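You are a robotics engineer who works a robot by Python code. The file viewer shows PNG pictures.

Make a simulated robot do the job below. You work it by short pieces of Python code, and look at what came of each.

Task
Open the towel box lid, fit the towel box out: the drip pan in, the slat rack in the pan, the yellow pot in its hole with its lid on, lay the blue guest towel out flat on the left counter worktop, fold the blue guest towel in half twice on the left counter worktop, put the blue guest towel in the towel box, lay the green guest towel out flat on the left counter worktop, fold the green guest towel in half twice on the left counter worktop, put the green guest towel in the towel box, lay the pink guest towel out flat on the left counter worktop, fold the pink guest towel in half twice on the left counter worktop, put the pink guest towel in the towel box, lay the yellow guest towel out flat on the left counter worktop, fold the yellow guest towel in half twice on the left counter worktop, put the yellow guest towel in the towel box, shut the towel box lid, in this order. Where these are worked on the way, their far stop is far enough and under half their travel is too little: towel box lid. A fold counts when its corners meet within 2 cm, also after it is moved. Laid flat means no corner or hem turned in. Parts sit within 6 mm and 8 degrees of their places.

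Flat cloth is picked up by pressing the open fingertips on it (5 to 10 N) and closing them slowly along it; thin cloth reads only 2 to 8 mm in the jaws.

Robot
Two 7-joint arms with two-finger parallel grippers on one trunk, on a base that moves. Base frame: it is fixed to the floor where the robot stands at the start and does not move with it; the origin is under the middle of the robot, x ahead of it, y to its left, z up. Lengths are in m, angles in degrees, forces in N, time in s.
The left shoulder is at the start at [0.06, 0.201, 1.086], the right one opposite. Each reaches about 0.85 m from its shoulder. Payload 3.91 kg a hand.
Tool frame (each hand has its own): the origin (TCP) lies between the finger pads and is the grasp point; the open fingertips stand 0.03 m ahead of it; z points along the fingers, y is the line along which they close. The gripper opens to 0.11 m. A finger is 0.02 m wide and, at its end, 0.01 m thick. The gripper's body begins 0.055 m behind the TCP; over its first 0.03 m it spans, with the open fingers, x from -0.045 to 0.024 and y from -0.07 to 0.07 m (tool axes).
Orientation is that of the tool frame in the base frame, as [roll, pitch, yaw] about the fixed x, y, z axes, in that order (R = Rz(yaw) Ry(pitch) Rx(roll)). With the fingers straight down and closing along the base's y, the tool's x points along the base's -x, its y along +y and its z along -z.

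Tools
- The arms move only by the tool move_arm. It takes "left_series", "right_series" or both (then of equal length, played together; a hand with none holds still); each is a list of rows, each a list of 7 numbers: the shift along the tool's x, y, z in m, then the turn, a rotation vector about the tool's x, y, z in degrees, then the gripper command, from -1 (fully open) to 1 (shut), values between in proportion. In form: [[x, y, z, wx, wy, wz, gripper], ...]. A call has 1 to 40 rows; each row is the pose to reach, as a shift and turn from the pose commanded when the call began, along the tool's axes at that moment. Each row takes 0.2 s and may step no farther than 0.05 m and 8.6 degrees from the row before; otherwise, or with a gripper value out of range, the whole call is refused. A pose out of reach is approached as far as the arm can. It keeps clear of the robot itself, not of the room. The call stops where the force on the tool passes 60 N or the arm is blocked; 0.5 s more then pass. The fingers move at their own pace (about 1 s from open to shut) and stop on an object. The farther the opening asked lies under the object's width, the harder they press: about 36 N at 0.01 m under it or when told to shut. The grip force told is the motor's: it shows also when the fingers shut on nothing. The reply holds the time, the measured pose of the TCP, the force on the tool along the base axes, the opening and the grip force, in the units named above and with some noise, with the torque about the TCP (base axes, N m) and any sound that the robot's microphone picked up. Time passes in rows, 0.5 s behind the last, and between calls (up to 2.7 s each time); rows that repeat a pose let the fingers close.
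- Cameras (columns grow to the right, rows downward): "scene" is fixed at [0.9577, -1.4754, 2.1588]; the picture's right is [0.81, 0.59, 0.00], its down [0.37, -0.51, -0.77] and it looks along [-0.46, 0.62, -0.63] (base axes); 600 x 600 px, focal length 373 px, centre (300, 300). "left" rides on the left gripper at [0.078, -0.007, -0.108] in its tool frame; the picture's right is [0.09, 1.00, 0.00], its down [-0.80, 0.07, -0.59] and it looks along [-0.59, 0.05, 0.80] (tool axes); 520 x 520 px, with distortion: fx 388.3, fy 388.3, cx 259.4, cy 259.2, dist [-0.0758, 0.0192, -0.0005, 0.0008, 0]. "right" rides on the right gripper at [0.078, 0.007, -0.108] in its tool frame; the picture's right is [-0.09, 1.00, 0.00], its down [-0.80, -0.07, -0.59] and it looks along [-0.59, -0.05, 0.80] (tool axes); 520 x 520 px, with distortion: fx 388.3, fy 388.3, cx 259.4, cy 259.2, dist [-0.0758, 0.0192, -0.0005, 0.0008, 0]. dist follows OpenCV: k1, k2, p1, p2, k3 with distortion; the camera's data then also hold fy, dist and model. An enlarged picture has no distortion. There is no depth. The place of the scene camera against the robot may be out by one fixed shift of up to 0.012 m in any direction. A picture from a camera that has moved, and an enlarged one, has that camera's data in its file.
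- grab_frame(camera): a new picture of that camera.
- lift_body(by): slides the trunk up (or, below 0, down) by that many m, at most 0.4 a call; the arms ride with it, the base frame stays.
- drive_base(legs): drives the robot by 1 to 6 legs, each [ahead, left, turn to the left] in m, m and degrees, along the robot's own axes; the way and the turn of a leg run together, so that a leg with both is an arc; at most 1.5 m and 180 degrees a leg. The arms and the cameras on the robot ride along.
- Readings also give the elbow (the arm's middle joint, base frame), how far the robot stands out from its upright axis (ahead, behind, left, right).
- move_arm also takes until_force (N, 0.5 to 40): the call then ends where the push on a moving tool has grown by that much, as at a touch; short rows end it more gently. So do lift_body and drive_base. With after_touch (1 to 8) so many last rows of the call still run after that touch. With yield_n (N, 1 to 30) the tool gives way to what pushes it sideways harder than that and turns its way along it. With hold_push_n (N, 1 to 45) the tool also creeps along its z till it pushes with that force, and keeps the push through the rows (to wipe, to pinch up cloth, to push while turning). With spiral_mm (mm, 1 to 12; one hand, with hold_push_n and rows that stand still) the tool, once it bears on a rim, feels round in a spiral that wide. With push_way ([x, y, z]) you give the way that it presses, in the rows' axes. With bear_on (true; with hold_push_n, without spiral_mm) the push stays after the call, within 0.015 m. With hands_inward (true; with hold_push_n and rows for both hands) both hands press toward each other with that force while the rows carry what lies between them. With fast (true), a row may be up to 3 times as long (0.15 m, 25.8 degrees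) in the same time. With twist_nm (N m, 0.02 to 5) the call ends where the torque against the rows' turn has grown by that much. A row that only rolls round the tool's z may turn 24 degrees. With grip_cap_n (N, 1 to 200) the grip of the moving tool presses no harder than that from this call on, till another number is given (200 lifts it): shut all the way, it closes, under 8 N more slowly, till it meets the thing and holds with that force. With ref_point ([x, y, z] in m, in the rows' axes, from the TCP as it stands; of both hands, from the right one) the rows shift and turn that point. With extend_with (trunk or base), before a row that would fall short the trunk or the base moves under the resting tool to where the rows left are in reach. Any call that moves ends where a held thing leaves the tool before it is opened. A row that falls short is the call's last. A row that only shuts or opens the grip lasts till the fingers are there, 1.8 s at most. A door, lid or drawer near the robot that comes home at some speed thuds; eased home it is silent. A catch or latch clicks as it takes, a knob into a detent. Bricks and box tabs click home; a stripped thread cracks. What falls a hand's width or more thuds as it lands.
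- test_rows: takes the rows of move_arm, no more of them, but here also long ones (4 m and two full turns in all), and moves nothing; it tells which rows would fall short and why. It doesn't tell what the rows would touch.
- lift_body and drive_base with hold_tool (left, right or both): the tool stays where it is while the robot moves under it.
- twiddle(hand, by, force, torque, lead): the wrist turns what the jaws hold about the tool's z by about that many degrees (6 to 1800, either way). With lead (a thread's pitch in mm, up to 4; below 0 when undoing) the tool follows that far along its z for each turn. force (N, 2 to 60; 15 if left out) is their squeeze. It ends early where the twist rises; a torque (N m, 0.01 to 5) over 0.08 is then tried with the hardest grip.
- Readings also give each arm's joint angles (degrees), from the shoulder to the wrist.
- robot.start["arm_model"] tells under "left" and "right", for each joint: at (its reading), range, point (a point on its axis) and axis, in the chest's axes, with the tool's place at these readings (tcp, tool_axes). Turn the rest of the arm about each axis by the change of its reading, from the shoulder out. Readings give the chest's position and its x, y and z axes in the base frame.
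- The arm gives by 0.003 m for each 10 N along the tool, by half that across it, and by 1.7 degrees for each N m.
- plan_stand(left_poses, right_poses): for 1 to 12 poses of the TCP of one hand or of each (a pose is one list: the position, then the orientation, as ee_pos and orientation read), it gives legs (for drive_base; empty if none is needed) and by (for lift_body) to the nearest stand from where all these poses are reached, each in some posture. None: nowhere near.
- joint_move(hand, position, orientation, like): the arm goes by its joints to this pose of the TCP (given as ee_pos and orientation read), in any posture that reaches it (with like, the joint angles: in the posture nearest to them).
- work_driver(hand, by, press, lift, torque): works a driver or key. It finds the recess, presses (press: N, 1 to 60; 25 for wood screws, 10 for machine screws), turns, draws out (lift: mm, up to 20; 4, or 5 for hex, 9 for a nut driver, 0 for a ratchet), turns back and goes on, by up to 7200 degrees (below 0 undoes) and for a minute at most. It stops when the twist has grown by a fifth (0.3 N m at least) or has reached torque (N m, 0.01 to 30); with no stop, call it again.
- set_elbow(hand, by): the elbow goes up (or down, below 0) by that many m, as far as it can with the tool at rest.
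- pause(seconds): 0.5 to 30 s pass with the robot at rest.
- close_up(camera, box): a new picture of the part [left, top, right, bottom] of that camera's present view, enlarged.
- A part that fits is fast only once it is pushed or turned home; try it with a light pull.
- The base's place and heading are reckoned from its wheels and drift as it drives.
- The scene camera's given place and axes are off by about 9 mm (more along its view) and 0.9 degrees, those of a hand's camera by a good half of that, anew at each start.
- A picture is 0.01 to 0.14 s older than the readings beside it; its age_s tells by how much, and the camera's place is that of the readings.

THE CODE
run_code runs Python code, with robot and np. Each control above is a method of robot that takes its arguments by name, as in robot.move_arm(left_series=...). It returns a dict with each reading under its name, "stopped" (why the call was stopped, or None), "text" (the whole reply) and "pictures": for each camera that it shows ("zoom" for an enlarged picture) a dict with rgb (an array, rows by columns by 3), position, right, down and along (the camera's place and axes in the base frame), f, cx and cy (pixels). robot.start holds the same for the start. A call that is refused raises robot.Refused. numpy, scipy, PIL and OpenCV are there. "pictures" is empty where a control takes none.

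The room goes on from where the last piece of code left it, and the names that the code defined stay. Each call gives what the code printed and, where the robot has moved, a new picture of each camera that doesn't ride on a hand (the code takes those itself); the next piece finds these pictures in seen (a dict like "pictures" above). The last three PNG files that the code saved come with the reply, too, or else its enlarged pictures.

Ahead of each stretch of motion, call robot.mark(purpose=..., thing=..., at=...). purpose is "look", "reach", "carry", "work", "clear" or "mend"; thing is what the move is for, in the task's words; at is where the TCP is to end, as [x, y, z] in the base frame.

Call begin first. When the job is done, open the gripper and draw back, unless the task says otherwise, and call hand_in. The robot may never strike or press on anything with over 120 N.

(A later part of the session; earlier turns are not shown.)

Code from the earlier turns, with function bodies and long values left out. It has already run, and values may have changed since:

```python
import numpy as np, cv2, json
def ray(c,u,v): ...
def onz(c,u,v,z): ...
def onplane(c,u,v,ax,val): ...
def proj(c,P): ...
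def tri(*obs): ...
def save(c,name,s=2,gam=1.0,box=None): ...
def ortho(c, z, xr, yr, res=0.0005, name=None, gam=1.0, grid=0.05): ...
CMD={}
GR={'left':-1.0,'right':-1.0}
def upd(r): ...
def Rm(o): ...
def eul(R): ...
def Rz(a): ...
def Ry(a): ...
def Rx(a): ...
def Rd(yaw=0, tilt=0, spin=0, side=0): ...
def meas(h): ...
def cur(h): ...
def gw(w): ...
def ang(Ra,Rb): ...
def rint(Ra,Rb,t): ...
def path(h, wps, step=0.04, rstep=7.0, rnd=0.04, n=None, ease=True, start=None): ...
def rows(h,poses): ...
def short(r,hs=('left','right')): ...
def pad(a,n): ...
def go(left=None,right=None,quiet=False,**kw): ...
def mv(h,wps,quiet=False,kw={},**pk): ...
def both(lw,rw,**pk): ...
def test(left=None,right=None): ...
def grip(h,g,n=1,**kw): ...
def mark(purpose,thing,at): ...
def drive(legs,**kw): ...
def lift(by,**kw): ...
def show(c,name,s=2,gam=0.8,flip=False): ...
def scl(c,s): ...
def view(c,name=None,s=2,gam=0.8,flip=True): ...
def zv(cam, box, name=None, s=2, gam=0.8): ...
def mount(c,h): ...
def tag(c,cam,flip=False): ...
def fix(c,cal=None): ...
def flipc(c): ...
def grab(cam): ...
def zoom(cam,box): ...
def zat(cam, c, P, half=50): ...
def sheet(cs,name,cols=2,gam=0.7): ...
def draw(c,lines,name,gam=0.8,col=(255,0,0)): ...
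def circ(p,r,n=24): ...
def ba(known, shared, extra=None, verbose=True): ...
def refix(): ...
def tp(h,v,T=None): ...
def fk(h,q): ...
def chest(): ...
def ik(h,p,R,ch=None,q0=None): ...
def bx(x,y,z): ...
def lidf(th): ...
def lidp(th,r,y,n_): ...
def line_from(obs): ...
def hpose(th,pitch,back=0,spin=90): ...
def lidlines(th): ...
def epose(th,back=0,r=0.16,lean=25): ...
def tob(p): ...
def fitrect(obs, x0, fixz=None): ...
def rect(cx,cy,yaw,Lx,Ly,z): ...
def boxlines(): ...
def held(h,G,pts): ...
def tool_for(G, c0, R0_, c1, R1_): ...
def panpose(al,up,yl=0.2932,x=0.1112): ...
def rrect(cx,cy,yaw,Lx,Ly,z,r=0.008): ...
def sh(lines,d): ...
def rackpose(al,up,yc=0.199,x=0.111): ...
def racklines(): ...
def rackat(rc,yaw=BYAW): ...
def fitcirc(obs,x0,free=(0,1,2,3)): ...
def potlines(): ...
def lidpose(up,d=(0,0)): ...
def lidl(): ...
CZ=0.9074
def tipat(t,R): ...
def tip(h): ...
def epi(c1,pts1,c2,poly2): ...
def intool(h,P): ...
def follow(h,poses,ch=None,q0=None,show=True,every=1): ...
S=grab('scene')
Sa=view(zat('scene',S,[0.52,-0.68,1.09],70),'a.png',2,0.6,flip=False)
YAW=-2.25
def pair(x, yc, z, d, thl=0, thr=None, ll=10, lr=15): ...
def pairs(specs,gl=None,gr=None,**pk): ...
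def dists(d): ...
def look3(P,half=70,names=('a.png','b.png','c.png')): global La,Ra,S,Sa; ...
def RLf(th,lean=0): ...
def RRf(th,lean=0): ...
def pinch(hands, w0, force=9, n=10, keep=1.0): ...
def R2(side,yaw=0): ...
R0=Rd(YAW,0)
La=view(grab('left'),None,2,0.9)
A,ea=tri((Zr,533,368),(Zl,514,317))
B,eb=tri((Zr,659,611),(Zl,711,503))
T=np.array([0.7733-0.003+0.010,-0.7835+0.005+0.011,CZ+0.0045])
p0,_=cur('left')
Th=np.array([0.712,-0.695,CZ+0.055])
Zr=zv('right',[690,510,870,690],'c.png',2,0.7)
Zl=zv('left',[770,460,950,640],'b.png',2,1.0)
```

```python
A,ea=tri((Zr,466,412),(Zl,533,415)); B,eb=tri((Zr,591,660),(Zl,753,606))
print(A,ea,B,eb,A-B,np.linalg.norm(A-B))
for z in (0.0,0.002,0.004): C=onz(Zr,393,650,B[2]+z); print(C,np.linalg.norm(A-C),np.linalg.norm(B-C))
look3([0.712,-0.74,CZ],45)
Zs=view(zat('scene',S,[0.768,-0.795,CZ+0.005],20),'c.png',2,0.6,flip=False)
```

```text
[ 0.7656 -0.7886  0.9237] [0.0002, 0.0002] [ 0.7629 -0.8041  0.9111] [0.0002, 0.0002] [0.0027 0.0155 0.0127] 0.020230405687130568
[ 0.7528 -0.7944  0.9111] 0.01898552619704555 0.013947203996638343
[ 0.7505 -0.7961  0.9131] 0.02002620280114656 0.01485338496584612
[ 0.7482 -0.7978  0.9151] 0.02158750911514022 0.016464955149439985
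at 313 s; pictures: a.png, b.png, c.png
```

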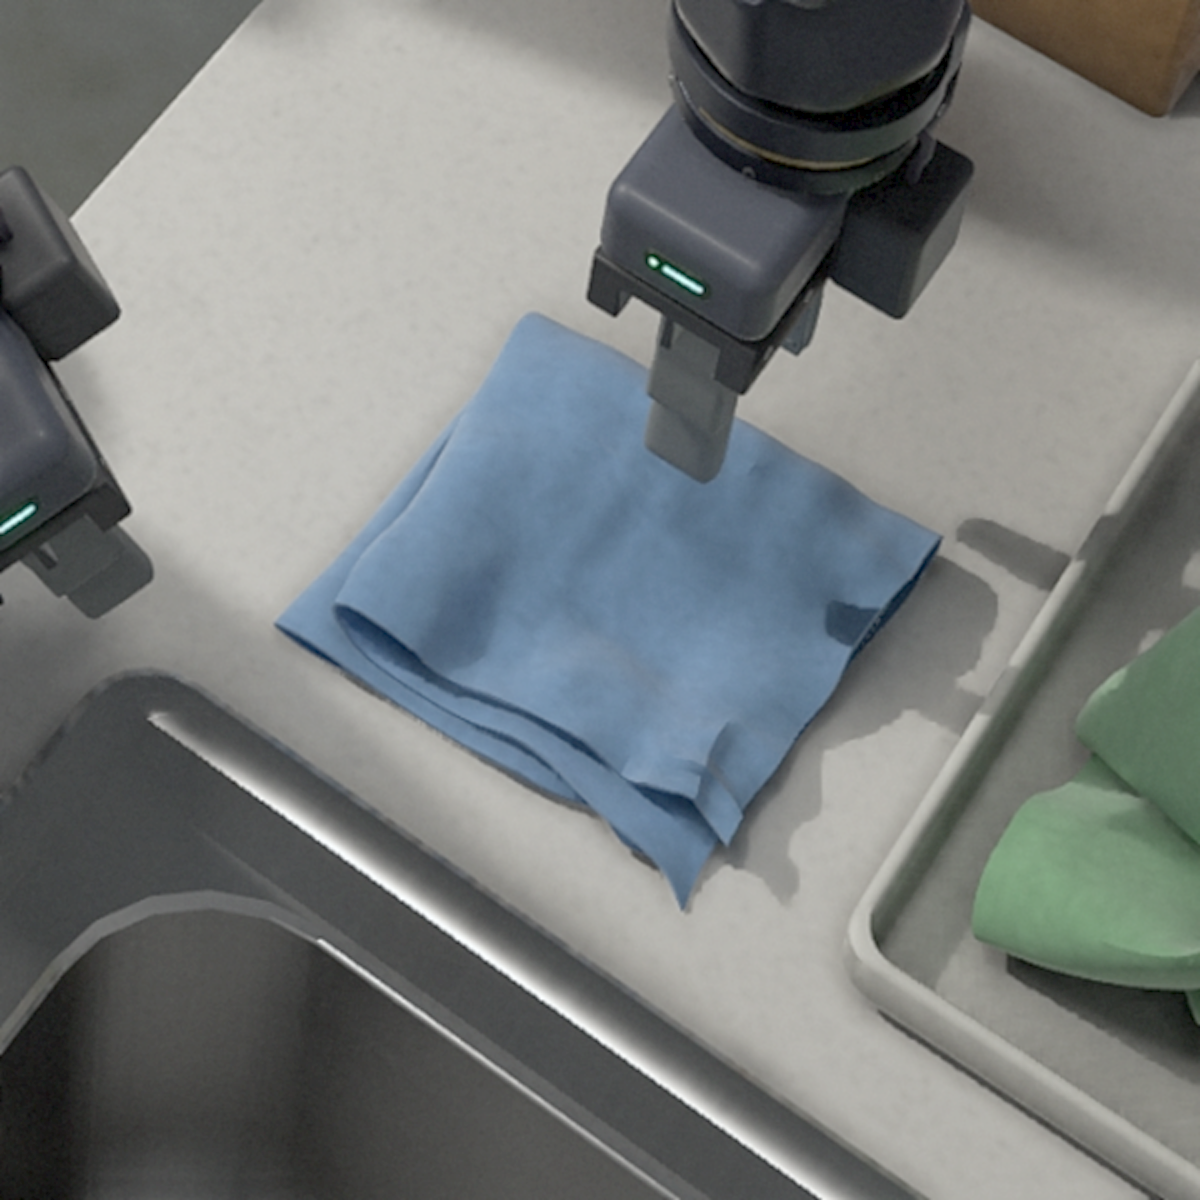

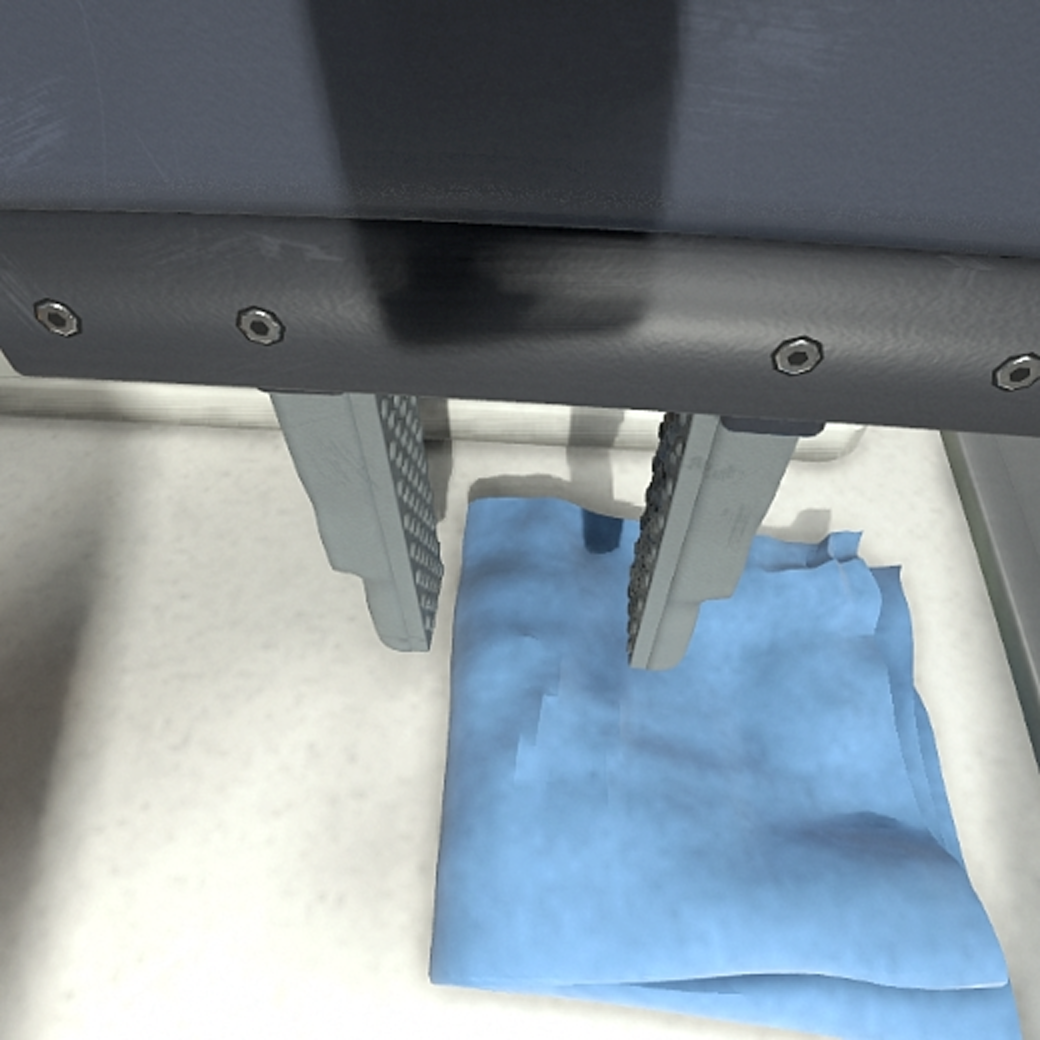

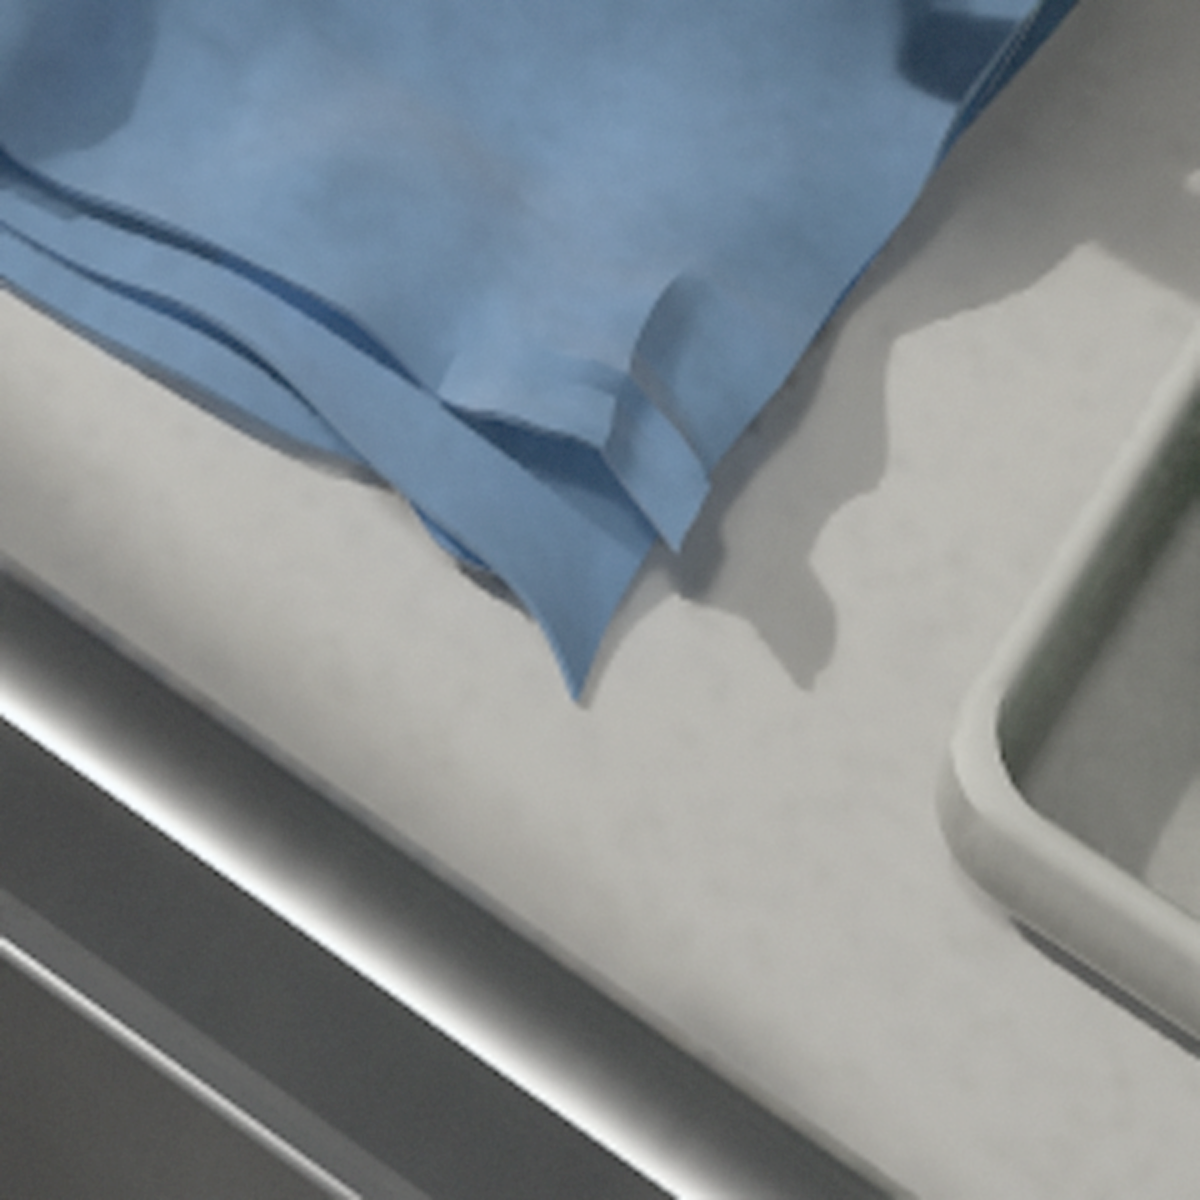

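```python
for uv in ((468,500),(458,600),(450,720),(440,860),(432,978)): print(uv,onz(La,*uv,CZ+0.008),onz(La,*uv,CZ+0.014))
print(tri((La,468,500),(Sa,941,540)),tri((La,432,978),(Sa,527,316)))
Sb=view(zat('scene',S,bx(0.11,0.16,0.08),55),None,2,0.6,flip=False); draw(Sb,boxlines(),'a.png',0.6)
Zr=zv('right',[400,470,660,730],'c.png',2,0.7)
```

```text
(468, 500) [ 0.7776 -0.674   0.9154] [ 0.773  -0.6747  0.9214]
(458, 600) [ 0.7425 -0.6742  0.9154] [ 0.7391 -0.6749  0.9214]
(450, 720) [ 0.7077 -0.6752  0.9154] [ 0.7053 -0.6759  0.9214]
(440, 860) [ 0.674  -0.6761  0.9154] [ 0.6727 -0.6767  0.9214]
(432, 978) [ 0.6499 -0.6768  0.9154] [ 0.6494 -0.6774  0.9214]
(array([ 0.7786, -0.6738,  0.9143]), [0.0002, 0.0002]) (array([ 0.6505, -0.6761,  0.9087]), [0.0, 0.0])
at 313 s; pictures: a.png, c.png
```

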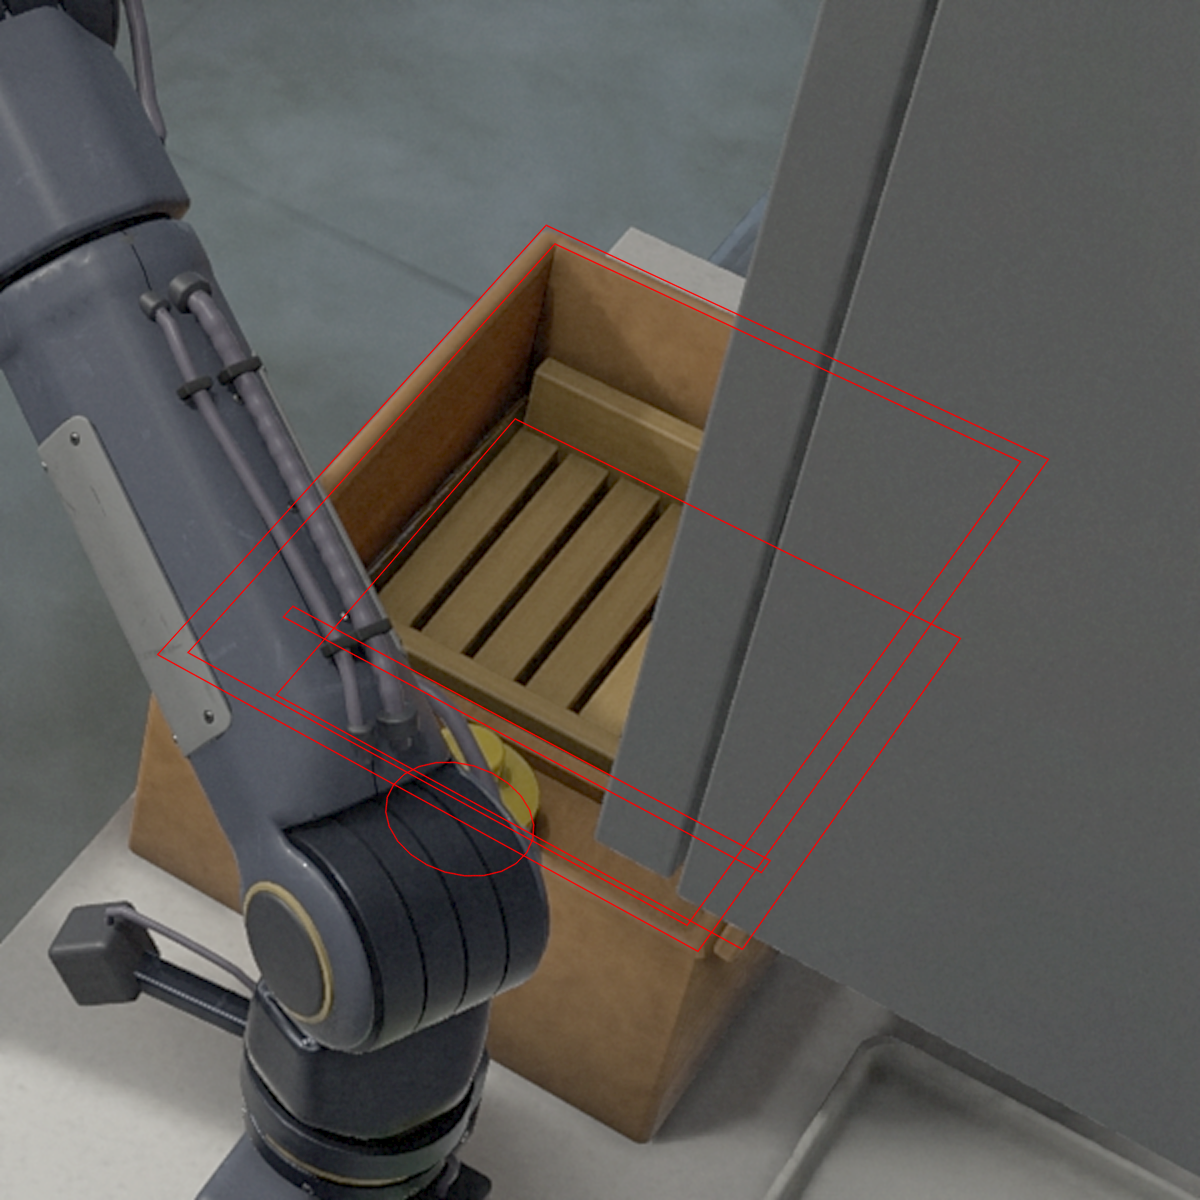

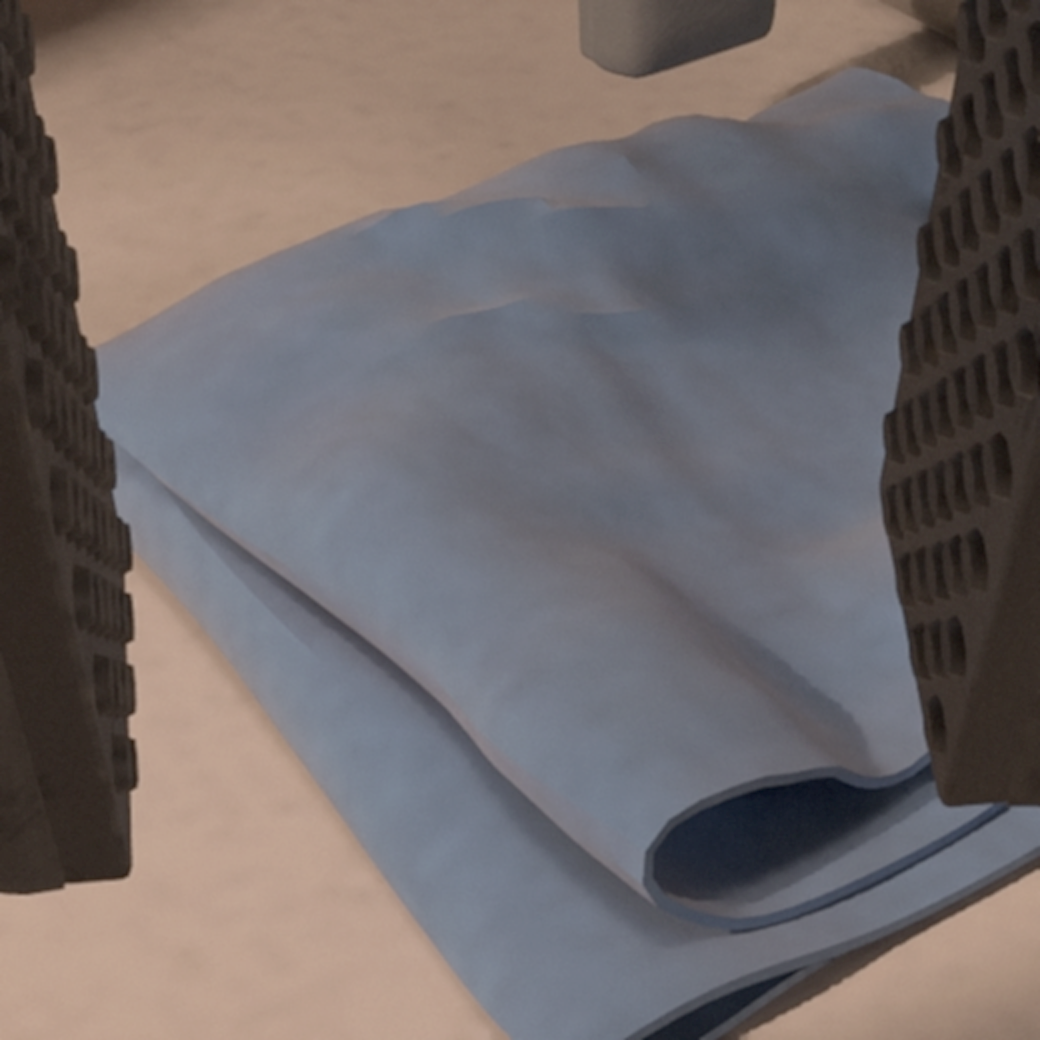

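```python
Rp=Rd(YAW+1.5,0,0,-2.5); uy=-(Rz(YAW+1.5)@np.array([0,1.,0]))
T=np.array([0.712,-0.6935,CZ+0.0075])
mark('reach','blue guest towel',tipat(T,Rp))
r=mv('left',[(tipat(T,Rp),Rp,gw(0.047))],step=0.025)
p0=tipat(T-[0,0,0.001],Rp)
ps=[(p0,Rp,gw(0.047))]+[(p0+uy*(0.047-w)/2,Rp,gw(w)) for w in (0.040,0.033,0.026)]
mark('work','blue guest towel',ps[-1][0])
r=go(left=ps,hold_push_n=8)
La=view(grab('left'),'b.png',2,1.0)
Zr=zv('right',[400,430,820,850],'c.png',2,0.7)
Sa=view(zat('scene',S,[0.712,-0.72,CZ],35),'a.png',2,0.6,flip=False)
```

```text
t=314.5 stop=None
 l p=[0.7125, -0.6925, 0.9436] o=[-177.8, 0.0, 179.1] F=[-0.2, 0.1, 0.2] M=[-0.01, -0.03, 0.0] w=0.0464 gf=0.1 q=[-47.1, 56.3, -27.4, 83.2, 8.7, 53.1, 24.6]
  >> left joints allow a turn about the tool's z of: [240.0, -180.0]
t=315.7 stop=None
 l p=[0.7128, -0.702, 0.9424] o=[-177.3, 0.3, 179.2] F=[0.1, 1.5, 6.4] M=[-0.02, -0.05, 0.01] w=0.0241 gf=0.1 q=[-47.3, 57.1, -26.9, 82.2, 9.0, 52.8, 25.2]
  >> left joints allow a turn about the tool's z of: [240.0, -180.0]
at 316 s; pictures: scene, b.png, c.png, a.png
```

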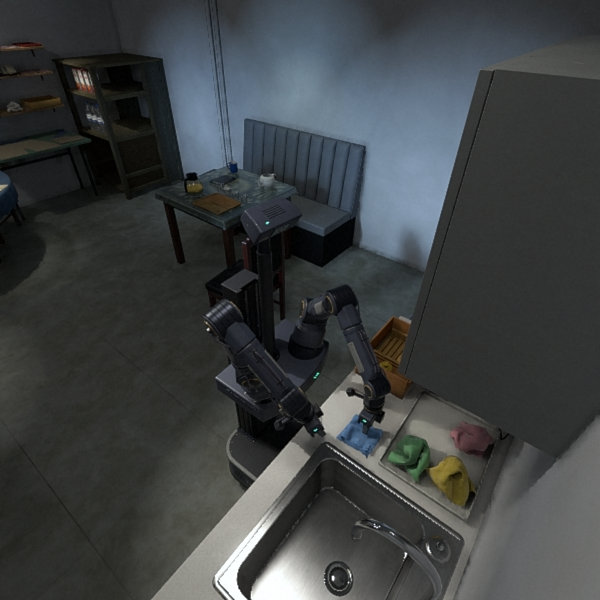

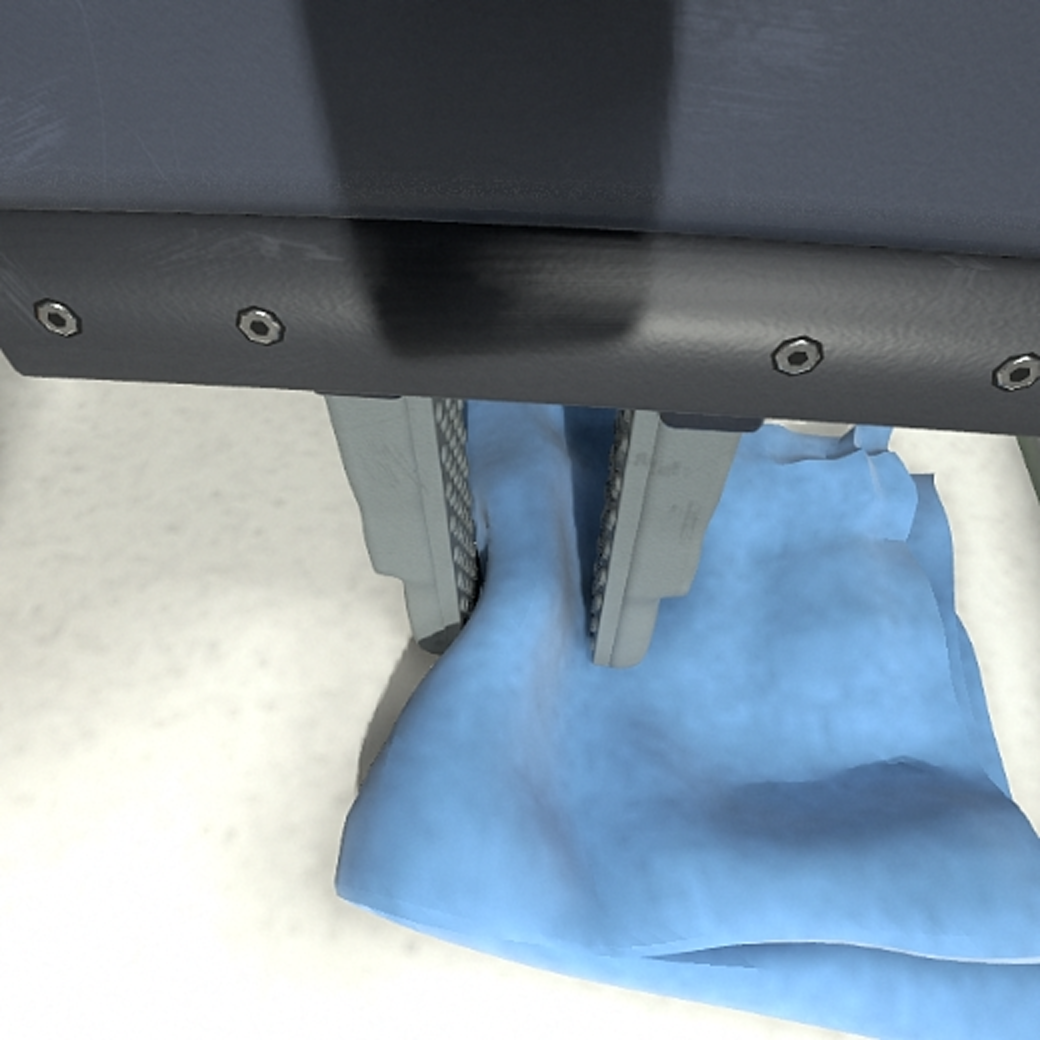

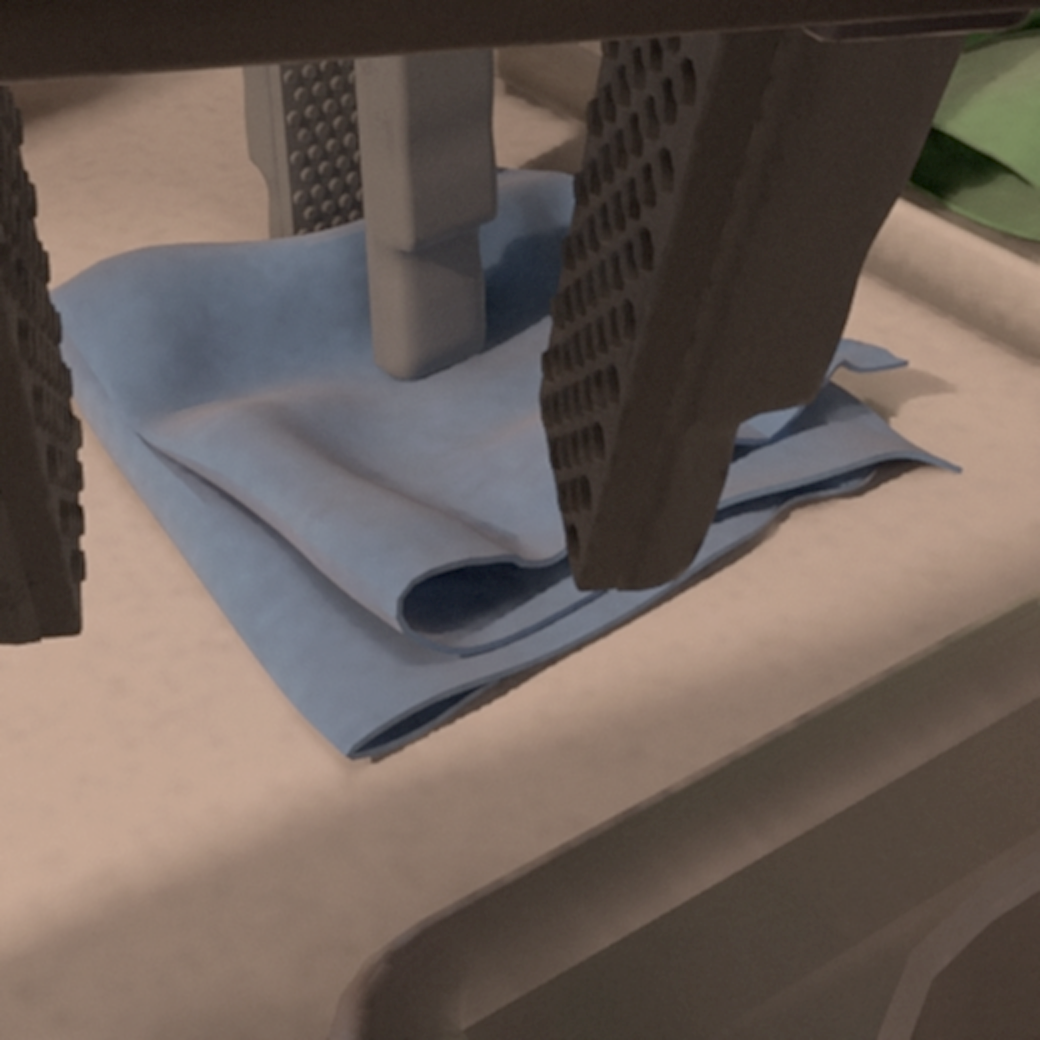

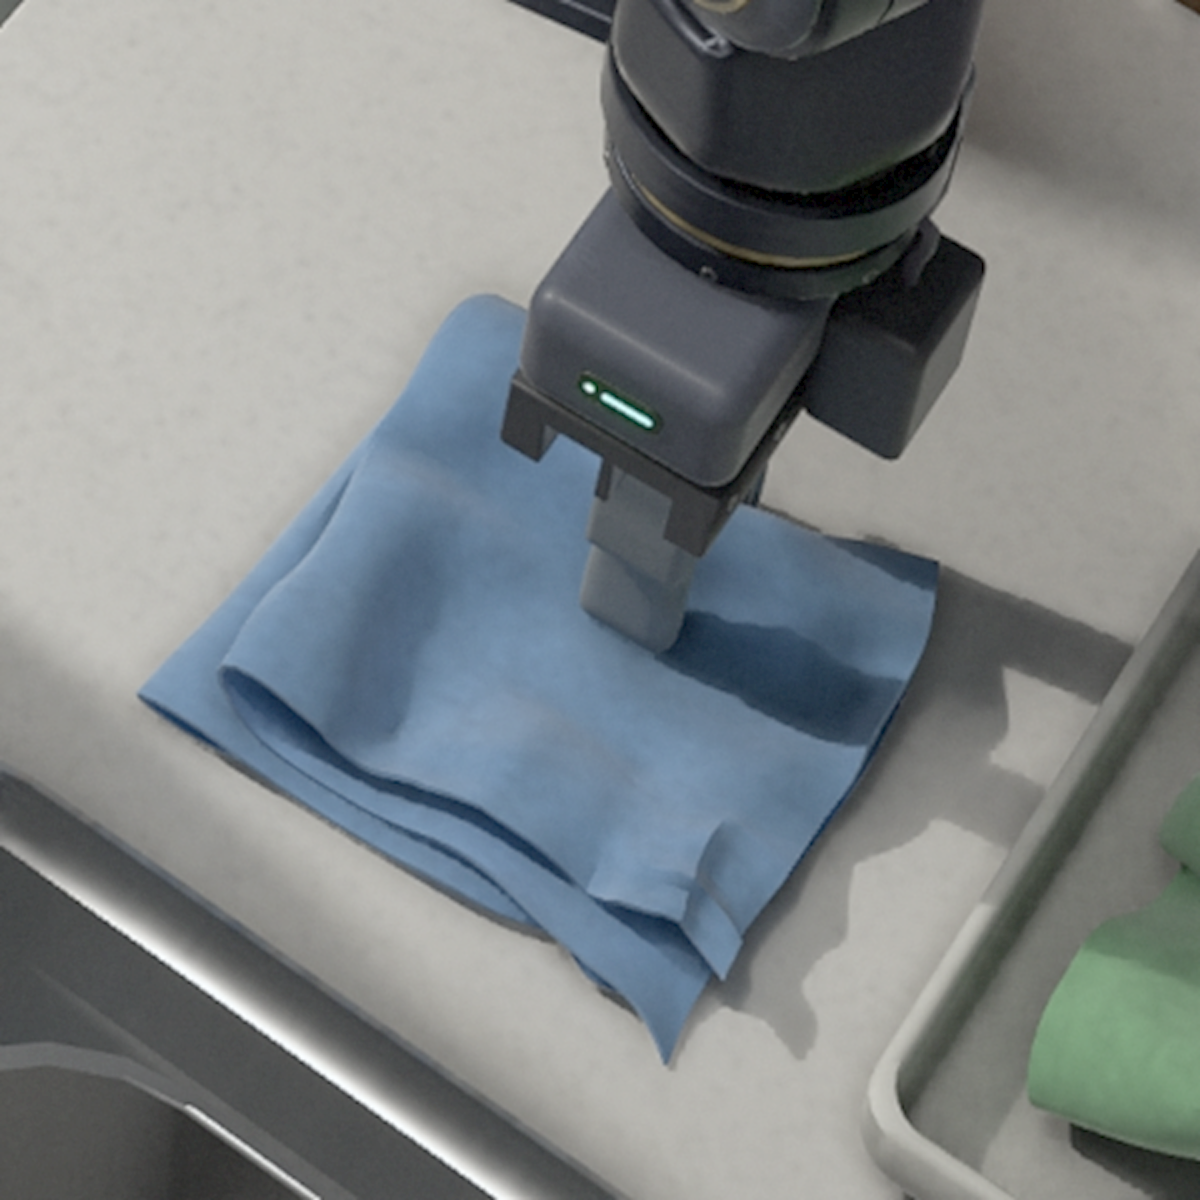

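```python
CMD.clear(); p0,_=meas('left'); p0=p0-[0,0,0.0015]
ps=[(p0+uy*(0.025-w)/2,Rp,gw(w)) for w in (0.019,0.012)]+[(p0+uy*0.008,Rp,1.0)]
mark('work','blue guest towel',ps[-1][0])
r=go(left=ps,hold_push_n=7)
La=view(grab('left'),'b.png',2,1.0)
Zr=zv('right',[400,430,820,850],'c.png',2,0.7)
Sa=view(zat('scene',S,[0.712,-0.72,CZ],35),'a.png',2,0.6,flip=False)
```

```text
t=316.9 stop=None
 l p=[0.7131, -0.7094, 0.9428] o=[-177.6, 0.1, 179.3] F=[-0.2, 1.8, 6.9] M=[0.0, -0.02, 0.0] w=0.0065 gf=9.2 q=[-47.8, 58.0, -26.8, 80.8, 9.0, 53.9, 26.2]
  >> left joints allow a turn about the tool's z of: [240.0, -170.0]
at 317 s; pictures: scene, b.png, c.png, a.png
```

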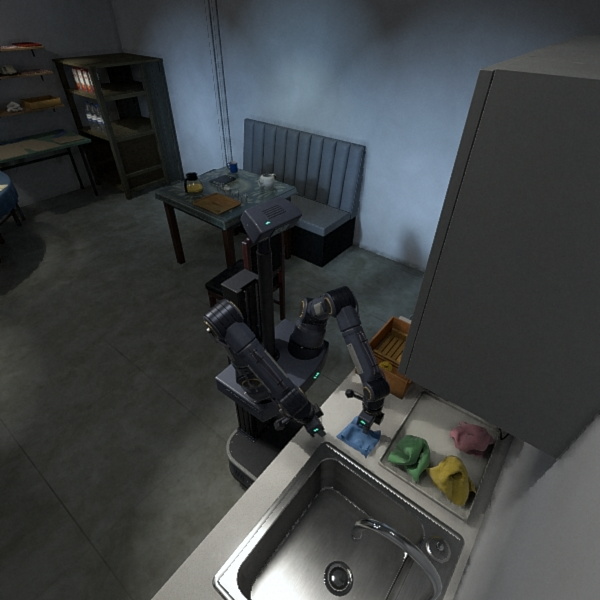

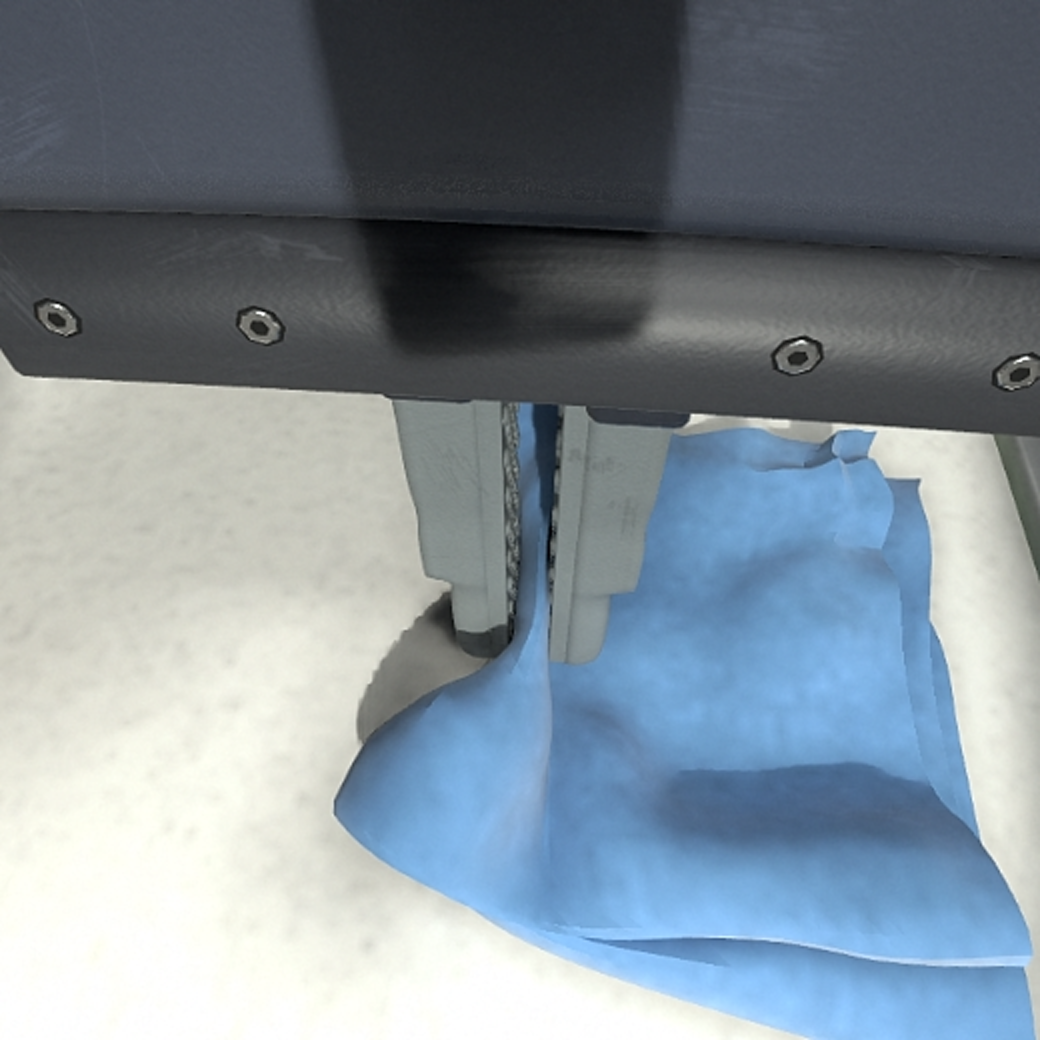

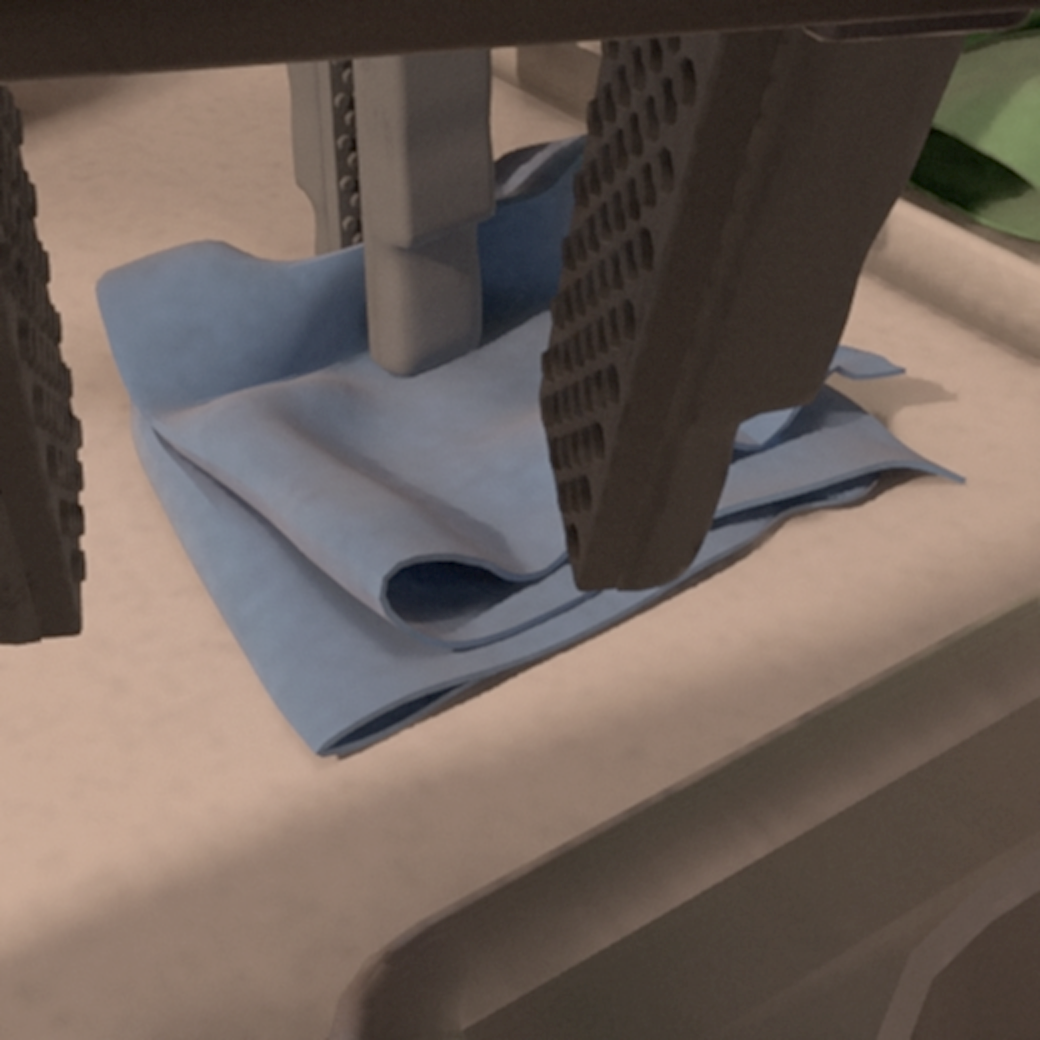

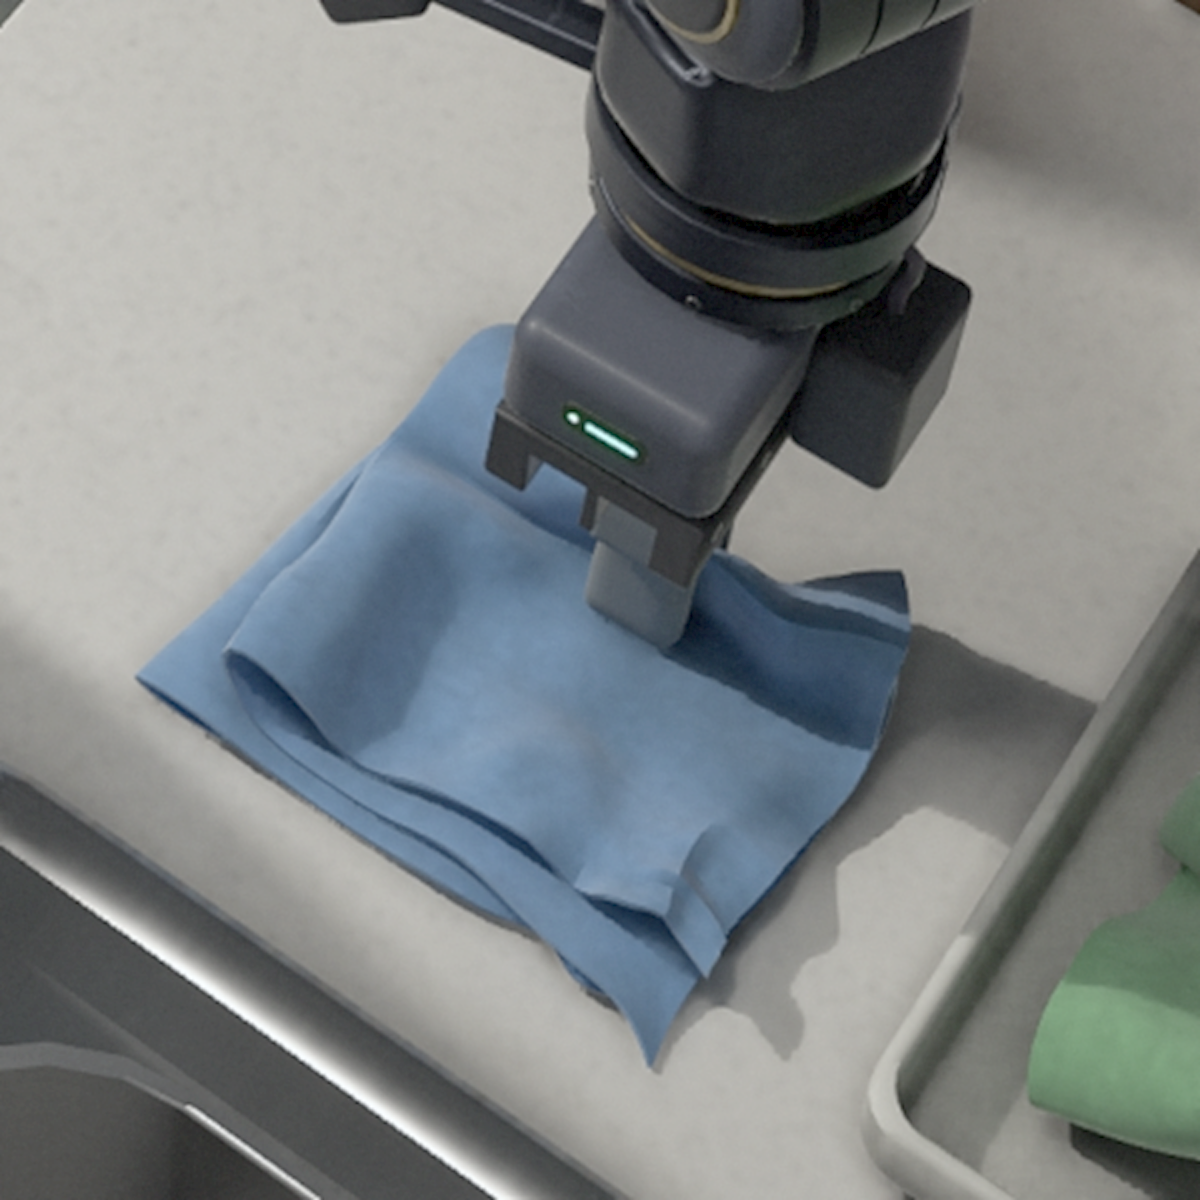

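```python
CMD.clear(); GR['left']=1.0
T=np.array([0.708,-0.70,CZ+0.105])
mark('carry','blue guest towel',tipat(T,R0))
r=mv('left',[(tipat(T,R0),R0,1.0)],step=0.02)
La=view(grab('left'),'b.png',2,0.9)
Zr=zv('right',[400,380,860,840],'c.png',2,0.6)
Sa=view(zat('scene',S,[0.712,-0.72,CZ+0.05],35),'a.png',2,0.6,flip=False)
```

```text
t=318.8 stop=None
 l p=[0.7077, -0.7014, 1.039] o=[179.9, -0.5, 178.0] F=[-0.2, -0.1, -0.4] M=[0.01, -0.02, 0.0] w=0.0061 gf=8.1 q=[-51.6, 50.2, -28.9, 75.6, 5.0, 69.0, 27.8]
  >> left joints allow a turn about the tool's z of: [230.0, -170.0]
at 320 s; pictures: scene, b.png, c.png, a.png
```

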